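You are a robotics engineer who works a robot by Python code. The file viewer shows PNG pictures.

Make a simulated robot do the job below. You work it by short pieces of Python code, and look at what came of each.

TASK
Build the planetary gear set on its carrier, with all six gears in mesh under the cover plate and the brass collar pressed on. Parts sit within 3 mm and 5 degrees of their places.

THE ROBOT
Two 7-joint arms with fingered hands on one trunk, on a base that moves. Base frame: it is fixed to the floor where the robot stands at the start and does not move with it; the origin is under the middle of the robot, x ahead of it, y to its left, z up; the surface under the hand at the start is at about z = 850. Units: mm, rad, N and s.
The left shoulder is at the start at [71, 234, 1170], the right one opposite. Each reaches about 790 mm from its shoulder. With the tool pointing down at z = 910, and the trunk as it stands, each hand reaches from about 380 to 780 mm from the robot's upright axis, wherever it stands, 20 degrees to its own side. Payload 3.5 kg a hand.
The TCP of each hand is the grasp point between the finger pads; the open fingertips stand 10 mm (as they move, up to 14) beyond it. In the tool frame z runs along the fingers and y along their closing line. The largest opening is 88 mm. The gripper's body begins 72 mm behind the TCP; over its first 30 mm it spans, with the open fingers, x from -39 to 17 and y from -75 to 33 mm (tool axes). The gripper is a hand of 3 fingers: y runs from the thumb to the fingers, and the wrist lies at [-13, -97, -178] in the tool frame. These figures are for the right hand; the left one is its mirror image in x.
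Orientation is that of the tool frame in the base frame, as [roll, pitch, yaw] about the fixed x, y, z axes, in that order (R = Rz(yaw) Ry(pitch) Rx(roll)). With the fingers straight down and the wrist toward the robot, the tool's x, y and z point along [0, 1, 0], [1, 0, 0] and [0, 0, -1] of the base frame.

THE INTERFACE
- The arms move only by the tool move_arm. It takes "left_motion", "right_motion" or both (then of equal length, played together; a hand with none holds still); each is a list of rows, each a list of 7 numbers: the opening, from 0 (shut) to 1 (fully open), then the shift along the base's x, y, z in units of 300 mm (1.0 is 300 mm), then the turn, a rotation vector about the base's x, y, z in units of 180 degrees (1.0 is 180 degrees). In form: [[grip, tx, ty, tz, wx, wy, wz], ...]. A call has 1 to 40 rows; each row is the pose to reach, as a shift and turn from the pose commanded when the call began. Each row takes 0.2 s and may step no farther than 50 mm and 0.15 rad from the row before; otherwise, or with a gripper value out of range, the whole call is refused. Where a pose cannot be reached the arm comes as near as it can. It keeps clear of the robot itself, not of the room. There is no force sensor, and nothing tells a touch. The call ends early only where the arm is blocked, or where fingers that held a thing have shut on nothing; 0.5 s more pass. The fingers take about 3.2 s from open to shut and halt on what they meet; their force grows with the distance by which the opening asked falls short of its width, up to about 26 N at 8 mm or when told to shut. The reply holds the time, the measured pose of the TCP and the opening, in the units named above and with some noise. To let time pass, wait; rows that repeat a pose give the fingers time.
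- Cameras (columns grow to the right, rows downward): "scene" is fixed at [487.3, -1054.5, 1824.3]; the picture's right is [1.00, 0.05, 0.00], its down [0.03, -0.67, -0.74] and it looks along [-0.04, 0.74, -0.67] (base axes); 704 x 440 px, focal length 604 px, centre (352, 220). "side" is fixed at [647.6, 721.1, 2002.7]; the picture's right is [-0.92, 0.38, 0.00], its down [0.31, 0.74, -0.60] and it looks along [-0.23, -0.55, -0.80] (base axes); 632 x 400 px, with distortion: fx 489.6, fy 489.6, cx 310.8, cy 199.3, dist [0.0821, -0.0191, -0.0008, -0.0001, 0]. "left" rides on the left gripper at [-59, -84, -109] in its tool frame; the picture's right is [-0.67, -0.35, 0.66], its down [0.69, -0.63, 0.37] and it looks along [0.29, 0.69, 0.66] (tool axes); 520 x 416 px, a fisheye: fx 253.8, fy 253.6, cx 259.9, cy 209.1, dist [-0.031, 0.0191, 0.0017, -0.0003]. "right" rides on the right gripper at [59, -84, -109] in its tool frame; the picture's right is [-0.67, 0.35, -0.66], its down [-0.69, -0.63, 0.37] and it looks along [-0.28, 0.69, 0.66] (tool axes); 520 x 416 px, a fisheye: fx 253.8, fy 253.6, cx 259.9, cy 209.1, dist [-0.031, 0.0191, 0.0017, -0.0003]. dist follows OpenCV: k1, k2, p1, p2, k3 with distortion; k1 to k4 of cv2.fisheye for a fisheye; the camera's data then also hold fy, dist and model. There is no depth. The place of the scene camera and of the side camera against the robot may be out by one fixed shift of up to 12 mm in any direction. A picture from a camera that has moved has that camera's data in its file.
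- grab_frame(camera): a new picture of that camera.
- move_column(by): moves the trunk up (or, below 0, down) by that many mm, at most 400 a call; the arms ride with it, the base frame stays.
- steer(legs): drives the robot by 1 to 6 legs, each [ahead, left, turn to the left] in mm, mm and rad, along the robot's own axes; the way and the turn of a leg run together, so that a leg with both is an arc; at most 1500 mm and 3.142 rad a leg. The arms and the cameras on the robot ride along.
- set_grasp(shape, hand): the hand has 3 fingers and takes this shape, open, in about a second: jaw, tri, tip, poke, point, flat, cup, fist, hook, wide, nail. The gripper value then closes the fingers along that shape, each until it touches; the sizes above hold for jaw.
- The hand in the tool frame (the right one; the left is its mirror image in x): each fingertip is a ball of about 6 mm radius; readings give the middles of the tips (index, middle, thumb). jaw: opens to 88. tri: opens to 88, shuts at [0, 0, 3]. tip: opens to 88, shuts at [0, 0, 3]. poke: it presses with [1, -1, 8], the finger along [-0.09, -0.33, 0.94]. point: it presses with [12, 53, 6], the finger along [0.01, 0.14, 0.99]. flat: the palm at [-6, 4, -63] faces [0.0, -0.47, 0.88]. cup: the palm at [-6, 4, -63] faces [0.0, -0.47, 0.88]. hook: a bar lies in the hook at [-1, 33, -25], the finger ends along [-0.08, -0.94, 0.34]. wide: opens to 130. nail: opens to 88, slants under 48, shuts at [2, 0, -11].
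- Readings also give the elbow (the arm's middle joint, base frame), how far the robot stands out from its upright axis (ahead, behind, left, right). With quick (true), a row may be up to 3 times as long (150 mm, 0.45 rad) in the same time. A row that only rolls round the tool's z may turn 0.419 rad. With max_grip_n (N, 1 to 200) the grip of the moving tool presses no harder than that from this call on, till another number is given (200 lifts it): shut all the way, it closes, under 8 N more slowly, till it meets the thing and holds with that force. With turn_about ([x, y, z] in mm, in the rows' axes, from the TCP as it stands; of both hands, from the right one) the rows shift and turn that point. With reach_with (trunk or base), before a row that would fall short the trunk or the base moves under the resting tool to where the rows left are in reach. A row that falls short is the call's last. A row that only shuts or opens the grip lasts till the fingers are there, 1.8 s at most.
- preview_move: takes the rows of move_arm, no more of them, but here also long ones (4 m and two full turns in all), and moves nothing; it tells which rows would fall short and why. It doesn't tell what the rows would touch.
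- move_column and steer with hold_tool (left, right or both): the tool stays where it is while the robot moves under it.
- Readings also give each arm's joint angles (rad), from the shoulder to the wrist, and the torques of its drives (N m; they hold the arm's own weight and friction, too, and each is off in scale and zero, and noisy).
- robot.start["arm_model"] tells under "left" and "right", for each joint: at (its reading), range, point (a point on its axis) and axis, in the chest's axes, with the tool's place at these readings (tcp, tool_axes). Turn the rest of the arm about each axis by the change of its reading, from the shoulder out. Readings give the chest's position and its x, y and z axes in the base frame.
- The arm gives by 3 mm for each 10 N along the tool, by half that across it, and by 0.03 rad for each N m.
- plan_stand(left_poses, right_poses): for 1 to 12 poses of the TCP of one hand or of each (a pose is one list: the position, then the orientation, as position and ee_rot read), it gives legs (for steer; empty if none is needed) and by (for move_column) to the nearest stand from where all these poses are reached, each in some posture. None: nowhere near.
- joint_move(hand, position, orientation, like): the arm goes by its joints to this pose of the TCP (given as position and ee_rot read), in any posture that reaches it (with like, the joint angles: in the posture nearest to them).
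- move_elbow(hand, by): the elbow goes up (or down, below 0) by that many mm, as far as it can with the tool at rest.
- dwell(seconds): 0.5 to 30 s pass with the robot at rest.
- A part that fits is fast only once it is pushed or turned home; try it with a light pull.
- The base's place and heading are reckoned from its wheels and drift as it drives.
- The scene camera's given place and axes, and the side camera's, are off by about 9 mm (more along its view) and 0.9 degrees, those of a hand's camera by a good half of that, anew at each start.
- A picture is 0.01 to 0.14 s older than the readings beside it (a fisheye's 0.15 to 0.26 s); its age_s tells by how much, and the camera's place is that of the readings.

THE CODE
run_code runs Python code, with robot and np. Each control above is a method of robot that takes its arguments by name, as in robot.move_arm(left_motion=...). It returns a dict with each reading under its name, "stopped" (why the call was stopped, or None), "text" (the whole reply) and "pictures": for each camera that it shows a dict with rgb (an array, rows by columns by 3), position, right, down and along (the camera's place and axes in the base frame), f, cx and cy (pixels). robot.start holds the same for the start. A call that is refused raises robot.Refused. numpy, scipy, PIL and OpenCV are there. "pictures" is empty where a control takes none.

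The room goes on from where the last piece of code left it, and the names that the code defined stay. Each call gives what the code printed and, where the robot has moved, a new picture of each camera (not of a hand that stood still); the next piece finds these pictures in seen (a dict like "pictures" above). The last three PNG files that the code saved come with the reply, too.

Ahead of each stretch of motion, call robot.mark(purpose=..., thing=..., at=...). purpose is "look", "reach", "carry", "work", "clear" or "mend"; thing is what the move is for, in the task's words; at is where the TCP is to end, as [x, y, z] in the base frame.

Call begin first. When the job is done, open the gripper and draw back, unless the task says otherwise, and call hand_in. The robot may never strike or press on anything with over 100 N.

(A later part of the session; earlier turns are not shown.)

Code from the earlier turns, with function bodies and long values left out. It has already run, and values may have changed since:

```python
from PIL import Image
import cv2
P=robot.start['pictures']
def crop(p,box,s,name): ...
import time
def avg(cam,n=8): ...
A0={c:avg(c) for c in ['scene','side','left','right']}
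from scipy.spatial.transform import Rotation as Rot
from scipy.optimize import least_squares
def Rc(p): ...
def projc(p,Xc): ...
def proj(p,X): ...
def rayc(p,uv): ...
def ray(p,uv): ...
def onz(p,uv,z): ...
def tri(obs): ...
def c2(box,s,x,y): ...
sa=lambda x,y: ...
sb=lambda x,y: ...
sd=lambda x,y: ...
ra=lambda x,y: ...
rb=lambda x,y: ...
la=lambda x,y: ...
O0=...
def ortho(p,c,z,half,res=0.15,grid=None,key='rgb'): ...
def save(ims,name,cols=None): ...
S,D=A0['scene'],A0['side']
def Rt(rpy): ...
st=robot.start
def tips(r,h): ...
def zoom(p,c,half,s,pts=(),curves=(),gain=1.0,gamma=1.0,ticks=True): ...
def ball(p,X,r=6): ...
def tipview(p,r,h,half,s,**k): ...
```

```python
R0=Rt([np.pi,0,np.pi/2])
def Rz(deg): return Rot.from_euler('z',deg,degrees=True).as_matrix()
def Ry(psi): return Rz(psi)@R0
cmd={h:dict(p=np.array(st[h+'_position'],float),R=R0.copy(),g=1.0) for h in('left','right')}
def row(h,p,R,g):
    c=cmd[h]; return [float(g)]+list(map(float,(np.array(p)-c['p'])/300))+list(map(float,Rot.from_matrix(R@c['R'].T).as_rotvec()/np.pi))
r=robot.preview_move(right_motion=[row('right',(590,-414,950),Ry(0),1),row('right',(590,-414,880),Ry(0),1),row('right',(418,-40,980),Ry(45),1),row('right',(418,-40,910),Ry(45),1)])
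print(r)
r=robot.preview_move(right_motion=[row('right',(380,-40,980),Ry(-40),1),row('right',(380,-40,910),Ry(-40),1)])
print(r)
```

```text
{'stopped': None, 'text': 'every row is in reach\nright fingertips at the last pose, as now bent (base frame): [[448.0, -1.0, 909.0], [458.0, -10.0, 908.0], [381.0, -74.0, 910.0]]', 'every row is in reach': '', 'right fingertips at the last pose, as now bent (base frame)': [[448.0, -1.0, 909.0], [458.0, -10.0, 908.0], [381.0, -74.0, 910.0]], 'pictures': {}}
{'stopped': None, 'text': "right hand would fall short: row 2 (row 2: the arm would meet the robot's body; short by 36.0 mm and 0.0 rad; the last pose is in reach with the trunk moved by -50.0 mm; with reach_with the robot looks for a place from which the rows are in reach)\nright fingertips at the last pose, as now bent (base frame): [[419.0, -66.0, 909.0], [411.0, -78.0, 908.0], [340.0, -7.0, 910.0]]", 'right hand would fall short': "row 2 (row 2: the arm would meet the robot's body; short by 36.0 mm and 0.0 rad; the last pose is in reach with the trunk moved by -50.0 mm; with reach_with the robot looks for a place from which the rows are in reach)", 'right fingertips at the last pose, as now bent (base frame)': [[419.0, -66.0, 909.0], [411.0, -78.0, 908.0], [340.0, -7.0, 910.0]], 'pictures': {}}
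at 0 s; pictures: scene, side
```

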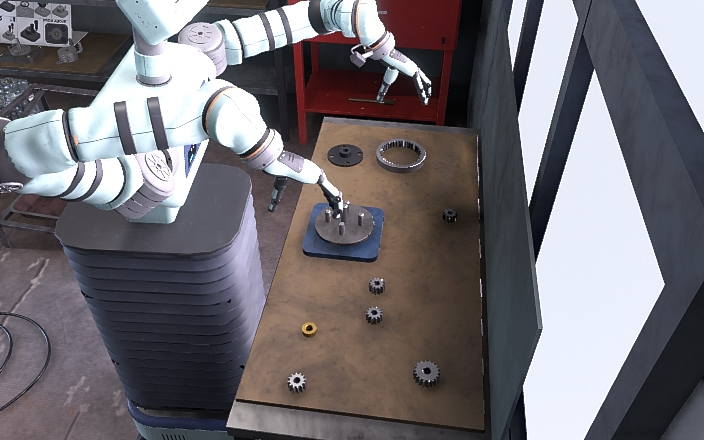

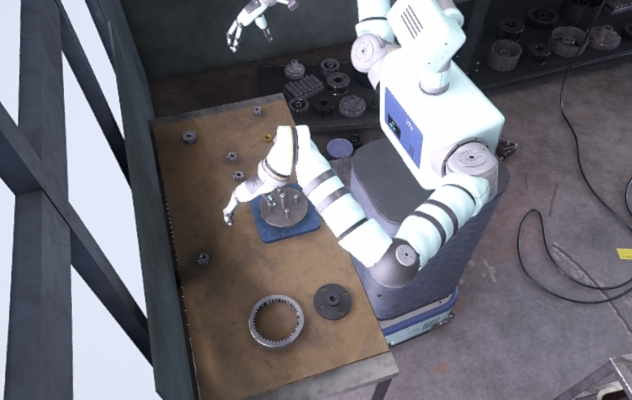

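```python
def pv(h,poses):
    r=robot.preview_move(**{h+'_motion':[row(h,p,Ry(a),0.6) for p,a in poses]})
    return 'ok' if 'every row is in reach' in r else r['text'].split('\n')[0]
t0=time.time()
for h,name,xy,z,angs in [('right','sun',(590,-414),880,(-30,0,30,45)),('right','p1',(495,-207),880,(0,45,90)),('right','p2',(491,-285),880,(0,45,90)),('right','p3',(358,-446),880,(-30,0,45,90)),('right','col',(367,-323),875,(-30,0,45)),
    ('right','shaft',(417,-39),912,(0,30,45,90)),('right','F',(455,-41),912,(75,87)),('right','B',(380,-36),912,(75,87)),('right','R',(415,-76),912,(-3,10)),('right','L',(420,-2),912,(-3,10)),
    ('left','p4',(661,22),880,(0,-30,-60)),('left','L',(420,-2),912,(-3,-15)),('left','F',(455,-41),912,(-93,)),('left','ring',(547,256),880,(0,-45)),('left','cov',(401,259),880,(0,-30)),('left','shaft',(417,-39),930,(0,-30,-45))]:
    for a in angs: print(h,name,a,pv(h,[((*xy,z+90),a),((*xy,z),a)])[:260])
print(time.time()-t0)
```

```text
right sun -30 ok
right sun 0 ok
right sun 30 ok
right sun 45 ok
right p1 0 ok
right p1 45 ok
right p1 90 ok
right p2 0 ok
right p2 45 ok
right p2 90 ok
right p3 -30 ok
right p3 0 ok
right p3 45 ok
right p3 90 right hand would fall short: row 1, 2 (row 1: joint 3, 5 at its end (1 is at the shoulder); short by 16.0 mm and 0.105 rad; another posture of the arm reaches the last pose; with reach_with the robot looks for a place from which the rows are in reach)
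right col -30 right hand would fall short: row 1 (row 1: joint 2, 4 at its end (1 is at the shoulder); short by 48.0 mm and 0.105 rad; another posture of the arm reaches the last pose; with reach_with the robot looks for a place from which the rows are in reach)
right col 0 ok
right col 45 ok
right shaft 0 ok
right shaft 30 ok
right shaft 45 ok
right shaft 90 ok
right F 75 ok
right F 87 ok
right B 75 ok
right B 87 ok
right R -3 ok
right R 10 ok
right L -3 ok
right L 10 ok
left p4 0 ok
left p4 -30 ok
left p4 -60 ok
left L -3 ok
left L -15 ok
left F -93 ok
left ring 0 ok
left ring -45 ok
left cov 0 ok
left cov -30 ok
left shaft 0 ok
left shaft -30 ok
left shaft -45 ok
3.9234158992767334
at 0 s; pictures: scene, side
```

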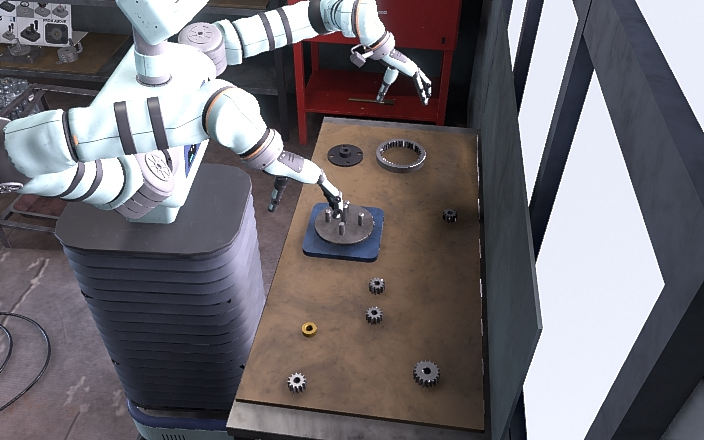

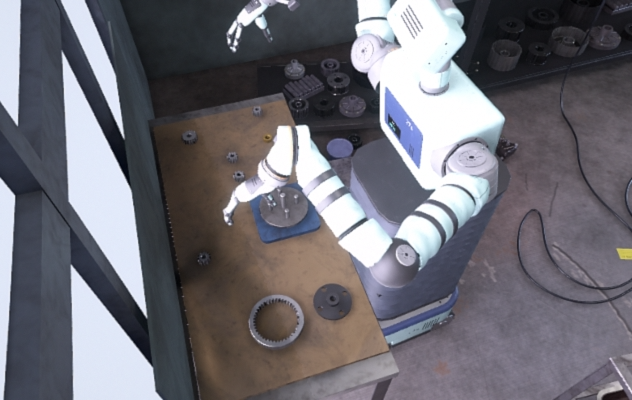

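```python
from scipy.spatial.transform import Slerp
from scipy.ndimage import gaussian_filter1d
LOG=[]
def plan(h,wps,sm=0.8):
    """wps: list of (pos, psi or R, grip, speed mm/row). smooth path sampled in rows"""
    c=cmd[h]; Ps=[c['p']]; Rs=[c['R']]; Gs=[c['g']]; T=[0.]
    for p,a,g,v in wps:
        R=Rs[-1] if a is None else (Ry(a) if np.isscalar(a) else a); p=np.array(p,float); g=Gs[-1] if g is None else g
        ang=Rot.from_matrix(R@Rs[-1].T).magnitude()
        T.append(T[-1]+max(np.linalg.norm(p-Ps[-1])/v,ang/0.125,abs(g-Gs[-1])/0.07,0.3)); Ps.append(p); Rs.append(R); Gs.append(g)
    Q=np.array([np.r_[g,p,Rot.from_matrix(R@c['R'].T).as_rotvec()] for p,R,g in zip(Ps,Rs,Gs)])
    dt=0.02; t=np.arange(-4,T[-1]+4,dt); F=np.stack([np.interp(t,T,Q[:,i]) for i in range(7)],1)
    w=max(int(2*sm/dt),1); k=np.ones(w)/w
    F=np.stack([np.convolve(np.pad(F[:,i],w,'edge'),k,'same')[w:-w] for i in range(7)],1)
    n=int(np.ceil(T[-1]+2*sm-0.3)); ts=np.linspace(-sm,T[-1]+sm,n+1)[1:]
    G=np.stack([np.interp(ts,t,F[:,i]) for i in range(7)],1); G[-1]=Q[-1]
    rows=[[float(np.clip(q[0],0,1))]+list(map(float,(q[1:4]-c['p'])/300))+list(map(float,q[4:]/np.pi)) for q in G]
    return rows,dict(p=Ps[-1],R=Rs[-1],g=Gs[-1])
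def psi_of(R): 
    M=R@R0.T; return np.degrees(np.arctan2(M[1,0]-M[0,1],M[0,0]+M[1,1]))
def rep(r,h):
    p=np.array(r[h+'_position']); R=Rt(r[h+'_ee_rot'])
    print(h,'t',r['t'],'stopped',r['stopped'],'pos',p,'err',p-cmd[h]['p'],'psi %.2f'%psi_of(R),'roterr deg',np.degrees(Rot.from_matrix(R@cmd[h]['R'].T).as_rotvec()),'w',r[h+'_gripper_width'])
    print('   tips',r[h+'_fingertips'],'q',r[h+'_joint angles'],'tq',r[h+'_joint torques'],'chest',r['chest position'],'base',r['robot x, y, heading'])
def go(h=None,wps=None,both=None,sm=0.8,**kw):
    global last
    pl={k:plan(k,w,sm) for k,w in (both or {h:wps}).items()}
    n=max(len(v[0]) for v in pl.values())
    args={k+'_motion':v[0]+[v[0][-1]]*(n-len(v[0])) for k,v in pl.items()}
    pr=robot.preview_move(**args)
    if 'every row is in reach' not in pr: print('NOT MOVED',pr['text']); return None
    r=robot.move_arm(**args,**kw); last=r; LOG.append(r)
    for k,v in pl.items(): cmd[k]=v[1]; rep(r,k)
    if r['stopped']: print(r['text'])
    return r
def grip(h,g,n=1,**kw):
    global last
    r=robot.move_arm(**{h+'_motion':[[float(g),0,0,0,0,0,0]]*n},**kw); cmd[h]['g']=g; last=r; LOG.append(r); rep(r,h); return r
V={}
for c in A0: V['0'+c]=dict(A0[c],cam=c,rd=st)
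def snap(tag,cams,n=5):
    for c in cams:
        V[tag+c]=dict(avg(c,n),cam=c,rd=last,cmd={k:dict(v) for k,v in cmd.items()})
        if c in('left','right'):
            R=Rt(last[c+'_ee_rot']); print(tag+c,'cam in tool',R.T@(V[tag+c]['position']-last[c+'_position']))
robot.mark(purpose='reach',thing='sun gear',at=[590,-414,880])
r=go('right',[((585,-412,1000),20,0.85,42),((590,-414,945),20,0.85,25)])
print(r['text'])
snap('1',['right','scene','side'])
save([zoom(V['1right'],(200,270),110,5)],'a.png')
```

```text
NOT MOVED right hand would fall short: row 10, 11 (row 10: joint 1, 5 at its end (1 is at the shoulder); short by 21.0 mm and 0.0 rad; another posture of the arm reaches the last pose; with reach_with the robot looks for a place from which the rows are in reach)
right fingertips at the last pose, as now bent (base frame): [[633.0, -391.0, 944.0], [639.0, -404.0, 943.0], [542.0, -430.0, 945.0]]
Traceback (most recent call last):
  File "code8", line 49, in <module>
    print(r['text'])
          ~^^^^^^^^
TypeError: 'NoneType' object is not subscriptable
at 0 s; pictures: scene, side
```

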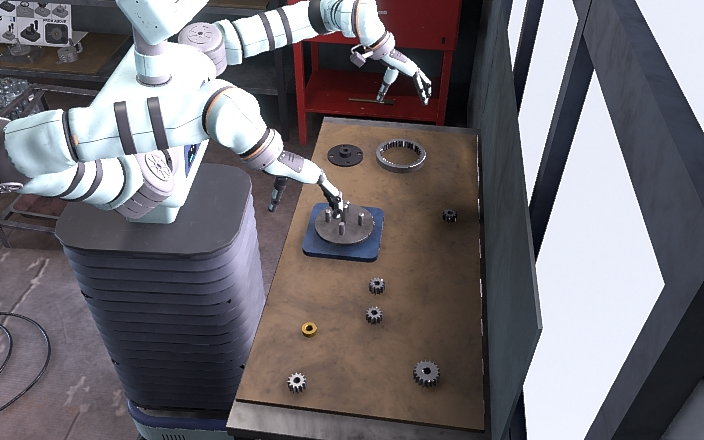

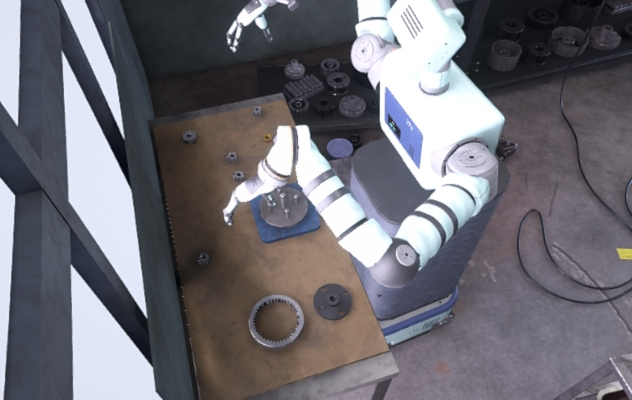

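```python
AM=st['arm_model']
def fk(h,q,r=None):
    r=r or st; m=AM[h]; R=np.eye(3); t=np.zeros(3); pts=[]
    for i in range(7):
        p=np.array(m['point'][i]); a=np.array(m['axis'][i]); pts.append(R@p+t)
        Ri=Rot.from_rotvec(a/np.linalg.norm(a)*(q[i]-m['at'][i])).as_matrix()
        t=R@(p-Ri@p)+t; R=R@Ri
    C=np.array(r['chest axes']).T; c=np.array(r['chest position'])
    return C@(R@np.array(m['tcp'])+t)+c, C@R@np.array(m['tool_axes']).T, np.array(pts)@C.T+c
print(fk('right',st['right_joint angles']))
def ik(h,p,R,q0,w=1.0,r=None):
    lo,hi=np.array(AM[h]['range']).T; mid=(lo+hi)/2; hr=(hi-lo)/2
    def f(q):
        a,B,_=fk(h,q,r); return np.r_[a-p,300*Rot.from_matrix(B@R.T).as_rotvec(),w*((q-mid)/hr)**3]
    s=least_squares(f,np.clip(q0,lo+.01,hi-.01),bounds=(lo,hi),max_nfev=80); return s.x,np.linalg.norm(s.fun[:6]),np.min(np.minimum(s.x-lo,hi-s.x))
rng=np.random.default_rng(0)
for name,p,a in [('start',(374.5,-346,1203),0),('sun',(590,-414,945),20),('shaft',(417,-39,915),42),('p3',(358,-446,880),0),('B',(380,-36,912),87)]:
    sols=[]
    for i in range(14):
        lo,hi=np.array(AM['right']['range']).T
        q,e,m=ik('right',np.array(p),Ry(a),rng.uniform(lo,hi) if i>1 else np.array(st[['left','right'][i]+'_joint angles']),3.0)
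        if e<1 and not any(np.abs(q-s).max()<.3 for s in sols): sols.append(q); print(name,i,q,'margin %.2f'%m,'elbow',fk('right',q)[2][3])
```

```text
(array([ 371.89, -345.27, 1205.47]), array([[ 0.,  1.,  0.],
       [ 1., -0., -0.],
       [ 0.,  0., -1.]]), array([[  48.71, -173.4 , 1154.21],
       [  63.22, -239.1 , 1157.8 ],
       [  37.17, -302.15, 1217.07],
       [   2.74, -449.08, 1367.04],
       [  94.79, -431.43, 1387.26],
       [ 274.7 , -357.96, 1383.1 ],
       [ 307.85, -357.94, 1339.29]]))
start 0 [-0.09  1.85  0.9   2.09  2.31 -1.79  1.27] margin 0.42 elbow [  79.49 -524.27 1254.94]
start 1 [ 1.44  2.04 -0.71  2.19  2.32 -1.61  1.16] margin 0.33 elbow [  56.61 -514.69 1284.23]
start 3 [ 2.4  -0.12  1.64  2.21 -0.88 -2.12 -0.85] margin 0.28 elbow [ 281.55  -75.81 1331.01]
start 5 [ 0.78  1.51  0.29  2.14 -2.45  2.39  3.  ] margin 0.00 elbow [ 155.58 -526.19 1181.93]
start 7 [-0.16  1.86  0.97  2.09 -1.94  1.79 -2.98] margin 0.02 elbow [  78.25 -523.8  1256.43]
start 9 [ 1.11  2.11 -0.43  2.17 -1.67  1.5  -2.92] margin 0.08 elbow [  43.01 -504.58 1302.37]
start 13 [ 2.4  -0.12  1.64  2.21  0.8   2.12  0.83] margin 0.28 elbow [ 281.33  -75.8  1331.32]
sun 0 [ 0.75  1.05 -0.23  1.36  1.64 -1.44  0.21] margin 1.16 elbow [ 224.2  -474.34 1056.56]
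sun 2 [ 0.84  1.22 -0.53  1.36 -2.05  1.21  2.65] margin 0.35 elbow [ 218.89 -492.27 1100.5 ]
sun 3 [1.57 0.1  1.76 1.38 1.8  1.92 1.01] margin 0.50 elbow [ 367.14 -206.23 1116.25]
sun 8 [ 1.31  1.42 -1.37  1.38 -1.5   0.79  2.75] margin 0.25 elbow [ 226.11 -494.27 1189.24]
shaft 0 [ 1.11  0.83 -1.06  2.2   1.23 -1.47  1.24] margin 0.32 elbow [ 307.02 -395.43 1065.72]
p3 0 [-0.3   0.98  0.41  2.18  1.35 -1.38  0.63] margin 0.34 elbow [ -18.98 -496.15 1006.35]
p3 1 [ 0.35  2.04 -0.96  2.21  0.55 -0.36  1.56] margin 0.30 elbow [  77.58 -519.04 1270.35]
p3 3 [ 0.8   2.02 -1.39  2.22 -2.7   0.38 -1.91] margin 0.16 elbow [  69.26 -523.24 1261.58]
p3 6 [1.61 0.09 2.19 2.21 1.74 2.11 0.35] margin 0.30 elbow [ 366.51 -198.3  1117.79]
p3 8 [0.41 0.05 1.02 2.21 2.42 2.59 1.36] margin 0.28 elbow [ 153.68 -270.06  869.72]
B 0 [ 1.08  0.87 -1.    2.09  1.72 -1.24  0.15] margin 0.42 elbow [ 299.39 -405.62 1064.4 ]
B 2 [ 0.94  0.77 -0.83  2.09 -2.24  1.44  2.5 ] margin 0.43 elbow [ 286.29 -393.79 1023.14]
B 3 [ 2.15  0.78 -2.3   2.09  0.01  0.08  1.64] margin 0.27 elbow [ 331.25 -305.15 1313.06]
B 5 [ 2.2   0.73 -2.37  2.08 -2.25 -0.11 -2.25] margin 0.20 elbow [ 329.46 -289.48 1323.85]
B 12 [ 0.55 -0.02 -0.17  2.06  2.7   2.75  1.26] margin 0.11 elbow [ 198.48 -212.11  888.43]
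at 0 s; pictures: none, as the robot has not moved
```

```python
q0=np.array(st['right_joint angles']); q1,_,_=ik('right',np.array([590,-414,965]),Ry(20),np.array([0.75,1.05,-0.23,1.36,1.64,-1.44,0.21]),3.0)
path=np.array([fk('right',q0+(q1-q0)*s)[0] for s in np.linspace(0,1,9)]); print(q1,path)
print('back edge of the table',onz(S,(484,400),870),onz(S,(478,140),870))
if path[:,0].max()<640 and path[:,2].min()>950:
    robot.mark(purpose='reach',thing='sun gear',at=[590,-414,880])
    last=r=robot.joint_move(hand='right',position=[590,-414,965],orientation=[np.pi,0,np.pi/2+np.radians(20)],like=list(map(float,q1)))
    LOG.append(r); cmd['right'].update(p=np.array([590,-414,965.]),R=Ry(20)); print(r['text']); rep(r,'right')
    snap('1',['right','scene','side'])
    save([zoom(V['1right'],(200,270),110,5)],'a.png')
```

```text
[ 0.78  1.09 -0.25  1.36  1.68 -1.47  0.24] [[ 371.89 -345.27 1205.47]
 [ 403.42 -364.31 1206.53]
 [ 435.63 -384.15 1199.77]
 [ 467.88 -403.22 1183.96]
 [ 499.28 -419.55 1158.32]
 [ 528.68 -430.9  1122.65]
 [ 554.68 -435.03 1077.49]
 [ 575.69 -429.9  1024.22]
 [ 590.   -414.    965.  ]]
back edge of the table [ 691.76 -457.24  870.  ] [765.93 359.5  870.  ]
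t: 3.0
left_position: [534.3, 109.2, 1130.3]
left_ee_rot: [-3.139, -0.001, 1.571]
left_gripper_width: 87.9
left_shape: jaw
left_fingertips: [[-5.0, 48.3, 1.6], [9.1, 49.4, 2.6], [0.0, -50.5, 0.2]]
left_joint angles: [1.599, 0.899, -0.871, 1.822, 1.85, -2.108, 1.871]
left_joint torques: [10.36, 6.22, 5.66, -1.22, -0.21, -0.26, 0.09]
left_elbow: [339.2, 370.4, 1205.9]
right_position: [589.5, -415.0, 965.0]
right_ee_rot: [3.142, 0.002, 1.921]
right_gripper_width: 87.4
right_shape: jaw
right_fingertips: [[5.3, 49.7, 1.9], [-8.7, 50.3, 3.4], [0.2, -49.7, 1.5]]
right_joint angles: [0.778, 1.114, -0.264, 1.389, 1.695, -1.456, 0.251]
right_joint torques: [10.03, 9.82, 5.97, 2.0, 0.19, 0.32, 0.02]
right_elbow: [223.5, -480.8, 1071.0]
trunk travel left (down, up): [-234.0, 220.0]
robot x, y, heading: [-2.2, 1.1, -0.002]
stands out: [656.0, 230.0, 439.0, 555.0]
chest position: [12.6, -0.8, 1157.8]
chest axes: [[0.9912, 0.0001, -0.1325], [0.0, 1.0, 0.0009], [0.1325, -0.0009, 0.9912]]
right t 3.0 stopped None pos [ 589.5 -415.   965. ] err [-0.5 -1.   0. ] psi 20.07 roterr deg [-0.12 -0.02  0.07] w 87.4
   tips [[5.3, 49.7, 1.9], [-8.7, 50.3, 3.4], [0.2, -49.7, 1.5]] q [0.778, 1.114, -0.264, 1.389, 1.695, -1.456, 0.251] tq [10.03, 9.82, 5.97, 2.0, 0.19, 0.32, 0.02] chest [12.6, -0.8, 1157.8] base [-2.2, 1.1, -0.002]
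1right cam in tool [  59.75  -82.9  -109.69]
at 3 s; pictures: scene, right, side, a.png
```

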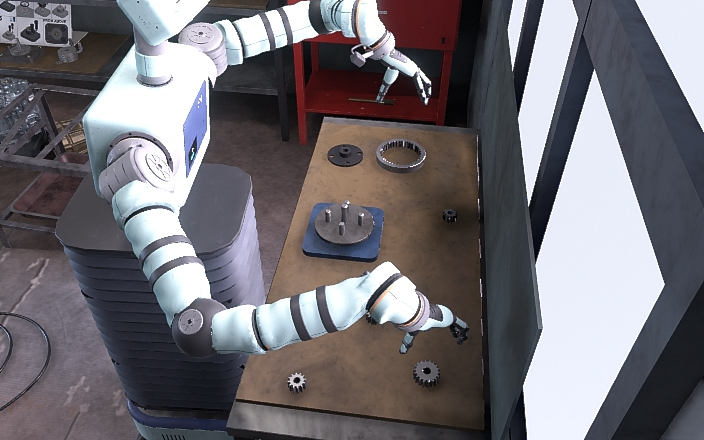

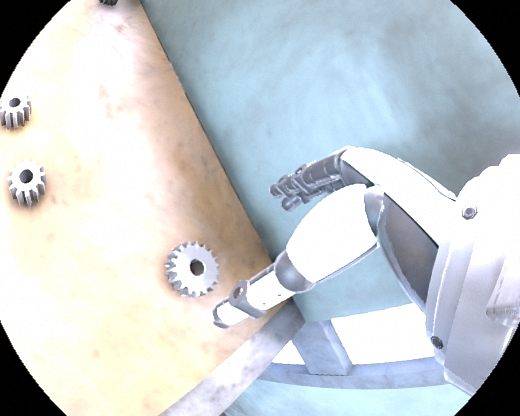

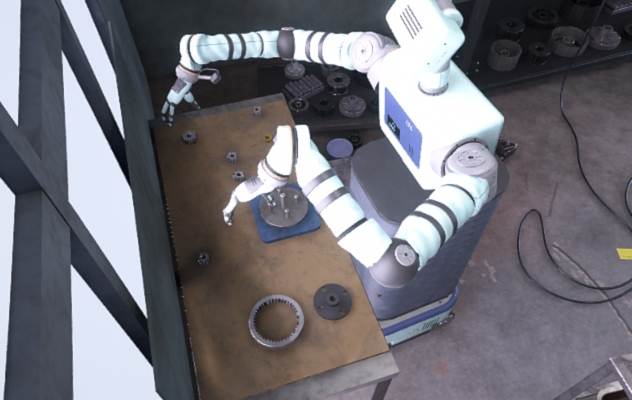

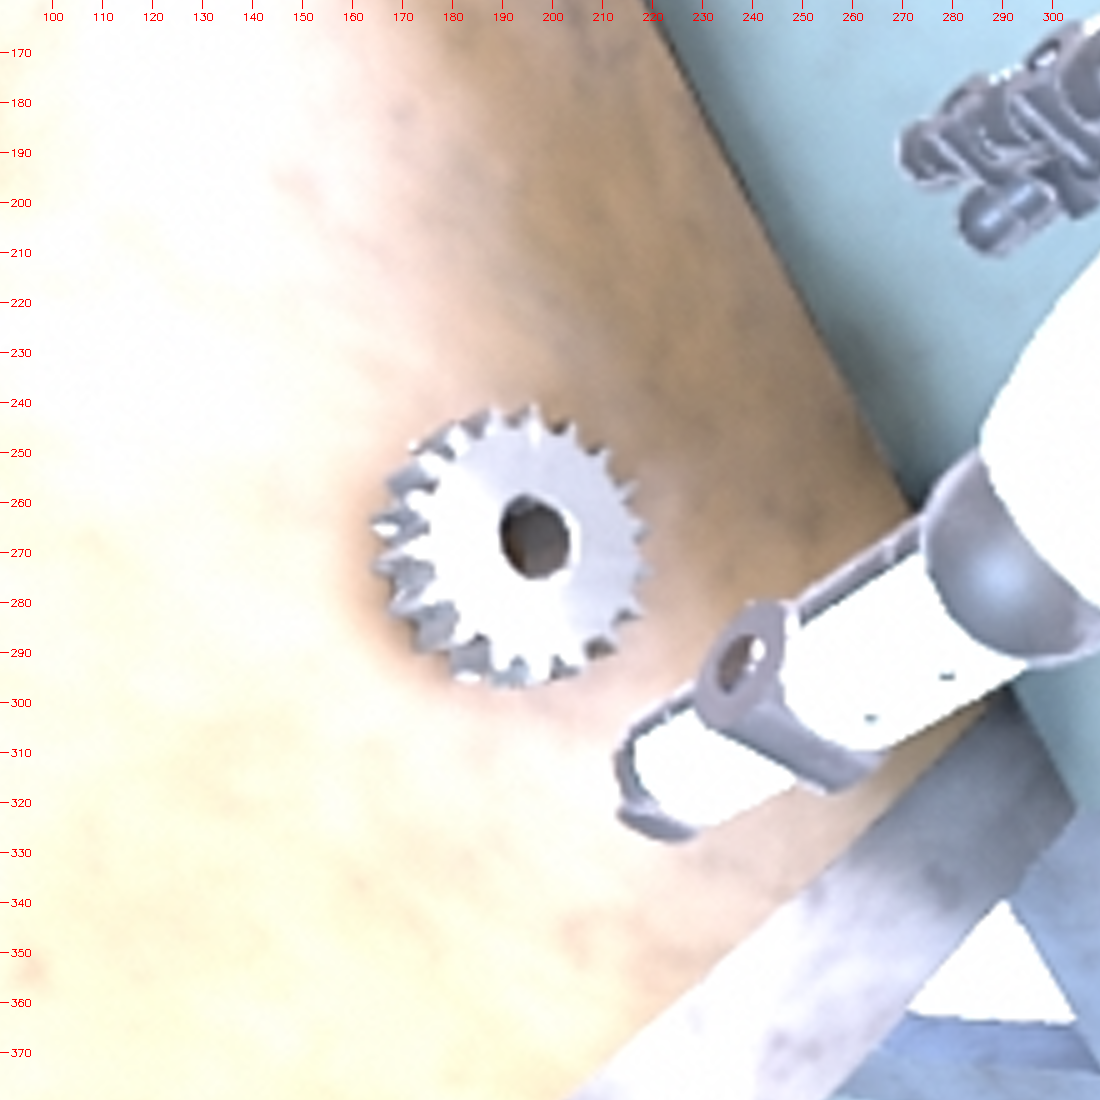

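```python
p=V['1right']
save([zoom(p,(20,108),25,10),zoom(p,(27,182),25,10),zoom(p,(285,195),25,10),zoom(p,(230,310),25,10)],'a.png',2)
save([tipview(V['1scene'],last,'right',45,7),tipview(V['1side'],last,'right',45,7),zoom(V['1scene'],(345,222),35,9),zoom(V['1side'],(284,206),35,9)],'b.png',2)
X,e=tri([(V['0right'],O0['sun']['right']),(p,np.array([196.7,266.8]))]); print(X,e)
save([ortho(p,X,X[2],35,0.08,10)],'c.png')
```

```text
[ 590.04 -406.69  899.75] [array([ 0. , -0.2]), array([-0.2,  0.5])]
at 3 s; pictures: a.png, b.png, c.png
```

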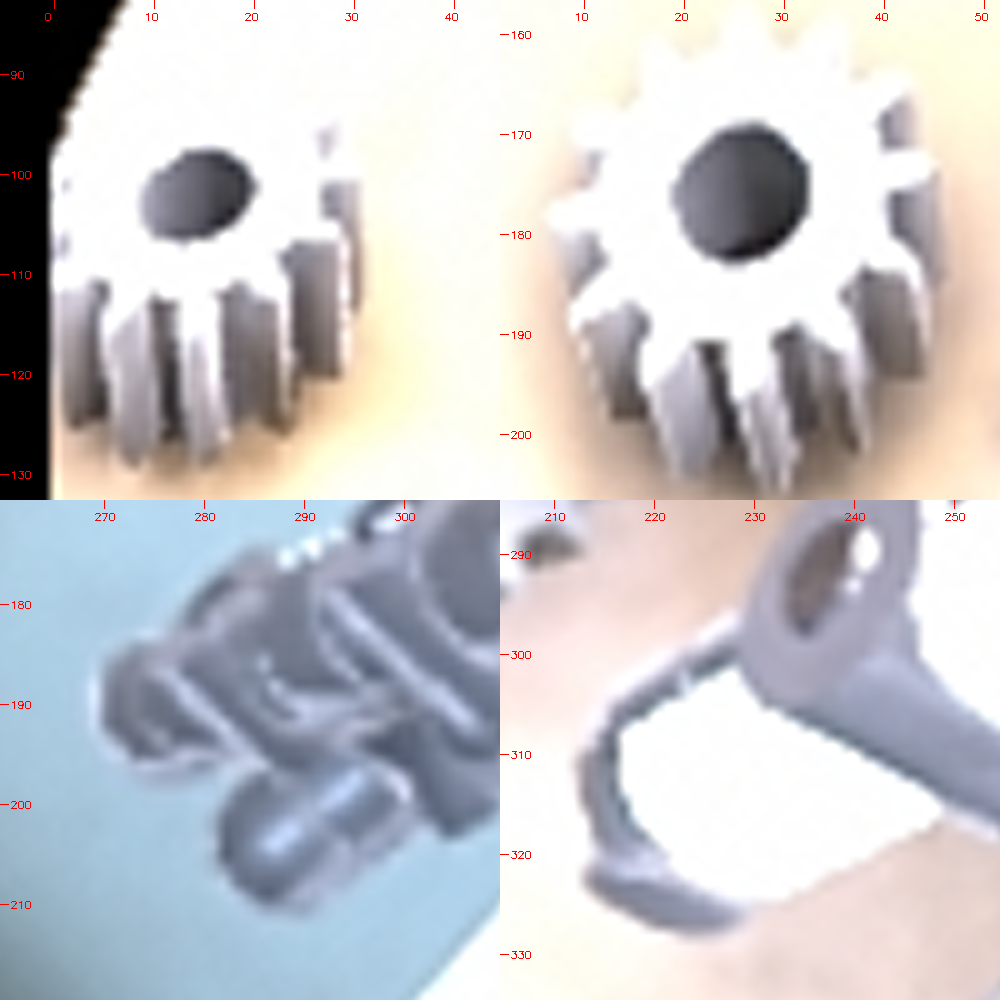

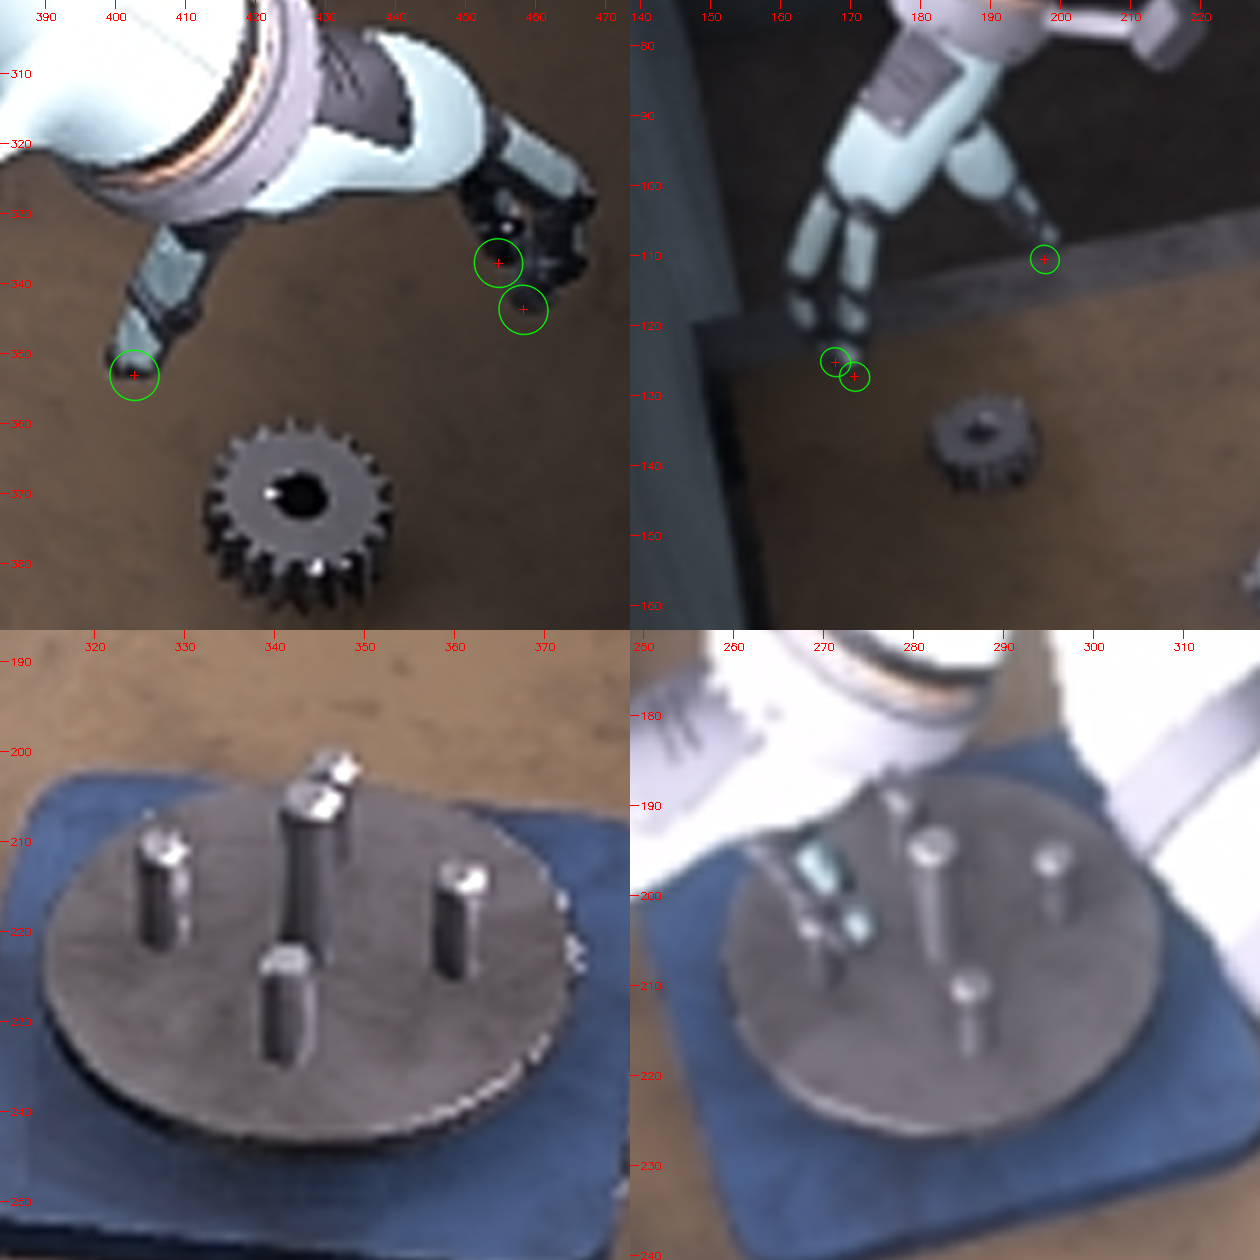

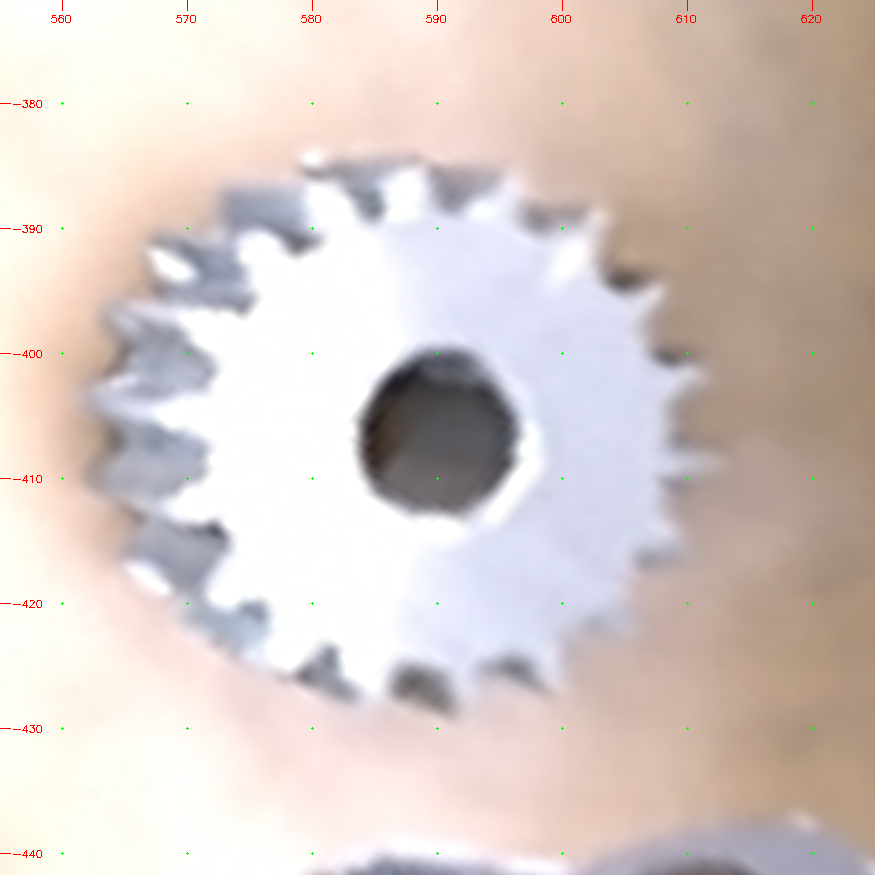

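```python
OBS=[]  # (view, point name, uv, sigma)
for k,o in O0.items():
    for c,uv in o.items():
        if k.startswith('pin') or k=='shaft':
            if c!='left': continue
        OBS.append(('0'+c,k,np.array(uv),0.4))
zz=lambda c,half,s,x,y:np.array([round(c[0])-half+(x+.5)/s-.5,round(c[1])-half+(y+.5)/s-.5])
for k,(x,y) in dict(pinB=(163,847),pinF=(463,878),pinR=(286,959),pinL=(334,767),shaft=(313,800)).items(): OBS.append(('1scene',k,zz((345,222),35,9,x,y-630),0.4))
for k,(x,y) in dict(pinB=(1053,858),pinR=(897,800),pinL=(970,987),shaft=(931,847)).items(): OBS.append(('1side',k,zz((284,206),35,9,x-630,y-630),0.4))
OBS+=[('1right','sun',np.array([196.7,266.8]),0.5),('1right','p1',zz((20,108),25,10,198,195),0.5),('1right','p2',zz((27,182),25,10,242,192),0.5)]
# fingertip observations: (view, hand, finger, uv, sigma)
TOBS=[('1right','right',0,np.array([275.5,190.5]),1.5),('1right','right',1,np.array([287.5,204.]),1.5),('0left','left',0,np.array([253.8,202]),2),('0left','left',1,np.array([240.5,216.]),2)]
def tob(v,h,i,du,dv,s=1.0): TOBS.append((v,h,i,proj(V[v],tips(V[v]['rd'],h)[i])+[du,dv],s))
tob('1scene','right',0,0.3,-1.8);tob('1scene','right',1,0.7,-2);tob('1scene','right',2,0.,-2.2)
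tob('1side','right',0,-0.7,-2.8);tob('1side','right',1,-0.8,-2.6);tob('1side','right',2,-0.5,-2.6)
tob('0scene','right',1,1,-2.7);tob('0scene','right',2,-0.3,-2.3);tob('0scene','left',2,1,-2.3);tob('0scene','left',0,1.6,-2.7)
tob('0side','right',2,-0.2,-2.3);tob('0side','right',0,-0.8,-2.5);tob('0side','left',1,-1,-2.5);tob('0side','left',2,-0.8,-2.7)
CAMS=['scene','side','left','right']; CAL={c:np.zeros(6) for c in CAMS}; PT={}; DV={}
def corr(p,d,dv=None):
    R=Rc(p); q=dict(p); q['position']=p['position']+R@d[:3]; R=R@Rot.from_rotvec(np.radians(d[3:])).as_matrix()
    if dv is not None: q['position']=q['position']+dv[:3]; R=Rot.from_rotvec(np.radians(dv[3:])).as_matrix()@R
    q['right'],q['down'],q['along']=R.T; return q
def C(v,dv=False): return corr(V[v],CAL[V[v]['cam']],DV.get(v) if dv else None)
def ba(verbose=True):
    global CAR,TV
    names=sorted({o[1] for o in OBS}); hv=sorted({o[0] for o in OBS if V[o[0]]['cam'] in('left','right')})
    for n in names:
        if n not in PT: PT[n]=tri([(C(o[0]),o[2]) for o in OBS if o[1]==n])[0]
    x0=np.r_[np.concatenate([CAL[c] for c in CAMS]),np.zeros(3),np.concatenate([PT[n] for n in names]),np.zeros(6*len(hv)),-3.5]
    def un(x):
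        cal={c:x[6*i:6*i+6] for i,c in enumerate(CAMS)}; tv=x[24:27]; pt={n:x[27+3*i:30+3*i] for i,n in enumerate(names)}; o=27+3*len(names)
        return cal,tv,pt,{v:x[o+6*i:o+6*i+6] for i,v in enumerate(hv)},x[-1]
    views=sorted({o[0] for o in OBS+TOBS})
    def f(x,show=False):
        cal,tv,pt,dv,ca=un(x); cv={v:corr(V[v],cal[V[v]['cam']],dv.get(v)) for v in views}; res=[]
        for v,n,uv,s in OBS:
            e=proj(cv[v],pt[n])-uv; res.append(e/s)
            if show and np.abs(e).max()>1.5*s: print('  res',v,n,e)
        for v,h,i,uv,s in TOBS:
            rd=V[v]['rd']; off=tv*[1 if h=='right' else -1,1 if i<2 else -1,1]
            e=proj(cv[v],tips(rd,h)[i]+Rt(rd[h+'_ee_rot'])@off)-uv; res.append(e/s)
            if show and np.abs(e).max()>1.5*s: print('  tres',v,h,i,e)
        for c in CAMS: res.append(cal[c]/([9,9,12,.7,.7,.7] if c in('scene','side') else [3.5,3.5,4.5,.4,.4,.4]))
        res.append(tv/[0.5,1,1.5])
        for v in hv: res.append(dv[v]/[.4,.4,.4,.06,.06,.06])
        zs=np.array([pt[n][2] for n in('p1','p2','p3','p4','sun')]); res.append((zs-zs.mean())/0.2)
        zs=np.array([pt['pin'+n][2] for n in 'FLBR']); res.append((zs-zs.mean())/0.05)
        for i,n in enumerate('FLBR'):
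            a=np.radians(ca+90*i); res.append((pt['pin'+n][:2]-pt['shaft'][:2]-37.5*np.array([np.cos(a),np.sin(a)]))/0.1)
        return np.concatenate(res)
    s=least_squares(f,x0,loss='soft_l1',f_scale=2); cal,TV,pt,dv,CAR=un(s.x); CAL.update(cal); PT.update(pt); DV.update(dv)
    sd=np.sqrt(np.diag(np.linalg.inv(s.jac.T@s.jac))); sc,_,sp,_,sa_=un(sd)
    if verbose:
        f(s.x,True); print('cost',s.cost,'n',len(s.fun)-len(s.x),'tv',TV,'carrier angle',CAR,sa_)
        for c in CAMS: print(c,CAL[c],sc[c])
        for n in names: print(n,PT[n],sp[n])
ba()
```

```text
cost 11.95901898751842 n 86 tv [ 0.04  0.33 -0.38] carrier angle -4.694192289655607 0.5249518555431346
scene [ 1.13 -0.38  3.07 -0.24 -0.12 -0.27] [3.57 3.63 3.07 0.18 0.18 0.15]
side [ 0.11  2.52  2.16 -0.11  0.07 -0.2 ] [4.12 4.3  4.64 0.19 0.18 0.17]
left [-2.66  0.76  7.4  -0.09 -0.08  0.29] [1.7  1.41 1.96 0.26 0.31 0.25]
right [-1.53  6.99 -6.71 -0.25 -0.11  0.48] [1.39 1.19 1.54 0.15 0.17 0.16]
col [ 365.6  -323.38  876.6 ] [0.99 1.05 2.01]
cov [398.59 260.54 885.24] [1.62 1.85 2.57]
p1 [ 494.82 -205.51  884.27] [0.9  0.98 1.7 ]
p2 [ 490.95 -283.84  884.27] [0.88 0.86 1.7 ]
p3 [ 357.3  -446.12  884.24] [1.02 1.12 1.7 ]
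p4 [661.19  25.09 884.25] [1.18 1.12 1.7 ]
pinB [379.22 -35.78 928.16] [0.96 1.14 1.82]
pinF [453.97 -41.92 928.16] [0.96 1.07 1.82]
pinL [419.67  -1.48 928.16] [1.04 1.05 1.82]
pinR [413.53 -76.21 928.16] [0.99 1.05 1.82]
shaft [416.6  -38.85 948.84] [0.96 1.05 1.98]
sun [ 589.99 -413.29  884.25] [0.93 0.83 1.7 ]
at 3 s; pictures: none, as the robot has not moved
```

```python
def gear2d(N,ph,rr,rt,wr,wt):
    pts=[]
    for k in range(N):
        a=np.radians(ph+360*k/N)
        for r,w in((rr,-wr),(rt,-wt),(rt,wt),(rr,wr)): pts.append([r*np.cos(a+w/r),r*np.sin(a+w/r),0])
    return np.array(pts+pts[:1])
GEO={'sun':(18,19.6,24.3,1.9,0.55),'pl':(12,12.1,16.8,1.7,0.55),'ring':(42,55.4,50.6,2.1,0.55)}
def gear(kind,ph): N,rr,rt,wr,wt=GEO[kind]; return gear2d(N,ph,rr,rt,wr,wt)
def circ(r,z=0,n=60): t=np.linspace(0,2*np.pi,n); return np.c_[r*np.cos(t),r*np.sin(t),np.full(n,z)]
def gray(p): return p['f32'].mean(2).astype(np.float32) if 'f32' in p else p['rgb'].mean(2).astype(np.float32)
def samp(im,uv):
    from scipy.ndimage import map_coordinates
    return map_coordinates(im,[uv[...,1],uv[...,0]],order=1,mode='nearest')
def phase(p,c,kind,R=np.eye(3),arc=None,rs=None):
    N,rr,rt,_,_=GEO[kind]; t=np.radians(np.arange(0,360,0.5)); im=gray(p)
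    v=np.mean([samp(im,proj(p,c+np.c_[r*np.cos(t),r*np.sin(t),0*t]@R.T)) for r in (rs if rs is not None else np.linspace(rr*.8+rt*.2,rr*.3+rt*.7,5))],0)
    v=v-gaussian_filter1d(v,720/N*0.5,mode='wrap')
    w=np.ones_like(t) if arc is None else (((np.degrees(t)-arc[0])%360)<=(arc[1]-arc[0]))*1.
    z=(w*v*np.exp(1j*N*t)).sum()/w.sum(); return round(np.degrees(np.angle(z))/N,2),round(abs(z),1)
def gcurves(p,c,kind,ph,R=np.eye(3),H=20,bot=True):
    g=gear(kind,ph); cu=[proj(p,c+g@R.T),proj(p,c+circ({'sun':6.5,'pl':5.5,'ring':65}[kind])@R.T)]
    if bot:
        for k in range(GEO[kind][0]):
            t=(g[4*k+1]+g[4*k+2])/2
            if (R@t)@(p['position']-c)*(1 if kind!='ring' else -1)>0: cu.append(proj(p,c+np.array([t,t-[0,0,H]])@R.T))
    return cu
ims=[]
for n,kind,vs in [('sun','sun',['0scene','0right','1right']),('p1','pl',['0scene','0right','1right']),('p2','pl',['0scene','0right','1right']),('p3','pl',['0scene','0right']),('p4','pl',['0scene','0left','0side'])]:
    print(n,[phase(C(v,1),PT[n],kind) for v in vs])
for n,kind,v,half,s in[('sun','sun','1right',35,9),('p2','pl','1right',35,9),('sun','sun','0scene',21,15),('p3','pl','0scene',15,21)]:
    p=C(v,1); ims.append(zoom(p,proj(p,PT[n]-[0,0,8]),half,s,curves=gcurves(p,PT[n],kind,phase(C('0scene'),PT[n],kind)[0])))
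save(ims,'a.png',2)
```

```text
sun [(np.float64(-4.49), np.float64(10.9)), (np.float64(-6.15), np.float64(3.1)), (np.float64(-5.46), np.float64(15.4))]
p1 [(np.float64(-8.61), np.float64(9.9)), (np.float64(-5.34), np.float64(4.2)), (np.float64(-6.79), np.float64(13.5))]
p2 [(np.float64(-14.46), np.float64(15.4)), (np.float64(-14.16), np.float64(7.6)), (np.float64(-13.85), np.float64(19.7))]
p3 [(np.float64(12.24), np.float64(27.6)), (np.float64(12.21), np.float64(13.5))]
p4 [(np.float64(-12.18), np.float64(2.9)), (np.float64(-12.54), np.float64(4.9)), (np.float64(-12.34), np.float64(1.4))]
at 3 s; pictures: a.png
```

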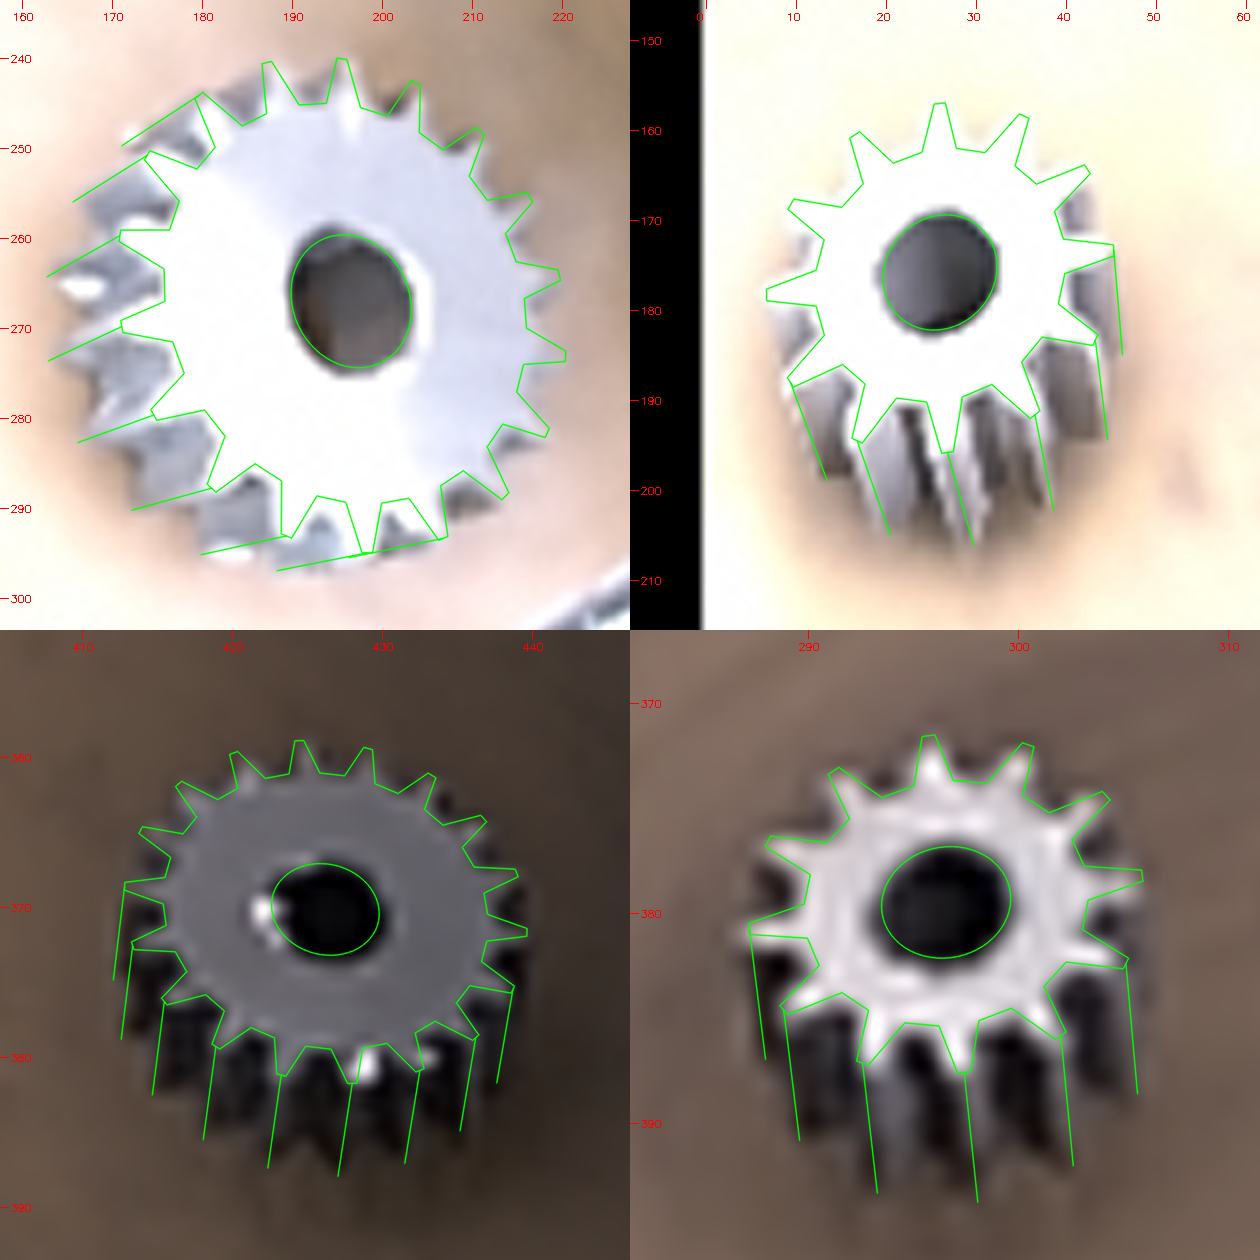

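```python
def tcp_for(c,psi,off,z): 
    p=np.array([c[0],c[1],0.])-Ry(psi)@np.array([off[0],off[1],0]); p[2]=z; return p
T=tcp_for(PT['sun'],27,(-0.75,0.4),879)+[0.3,0.5,0]
robot.mark(purpose='reach',thing='sun gear',at=list(map(float,T)))
go('right',[(T+[0,0,25],27,0.75,30),(T,27,0.72,14)])
snap('2',['right','scene','side'])
p=C('2right')
save([zoom(p,(250,245),60,7,proj(p,tips(last,'right')),gcurves(p,PT['sun'],'sun',-5)),tipview(C('2scene'),last,'right',35,12)],'a.png')
```

```text
right t 4.7 stopped None pos [ 590.6 -411.8  880.1] err [1.  0.5 1.1] psi 26.77 roterr deg [ 0.24  0.16 -0.23] w 62.4
   tips [[5.4, 37.7, 3.1], [-8.7, 37.6, 3.2], [-0.4, -38.4, 2.9]] q [0.693, 0.99, -0.258, 1.262, 1.662, -1.33, -0.051] tq [10.25, 9.82, 5.51, 2.73, 0.19, 0.39, 0.07] chest [12.7, -0.8, 1157.8] base [-2.2, 1.1, -0.002]
2right cam in tool [  58.68  -85.77 -109.16]
at 5 s; pictures: scene, right, side, a.png
```

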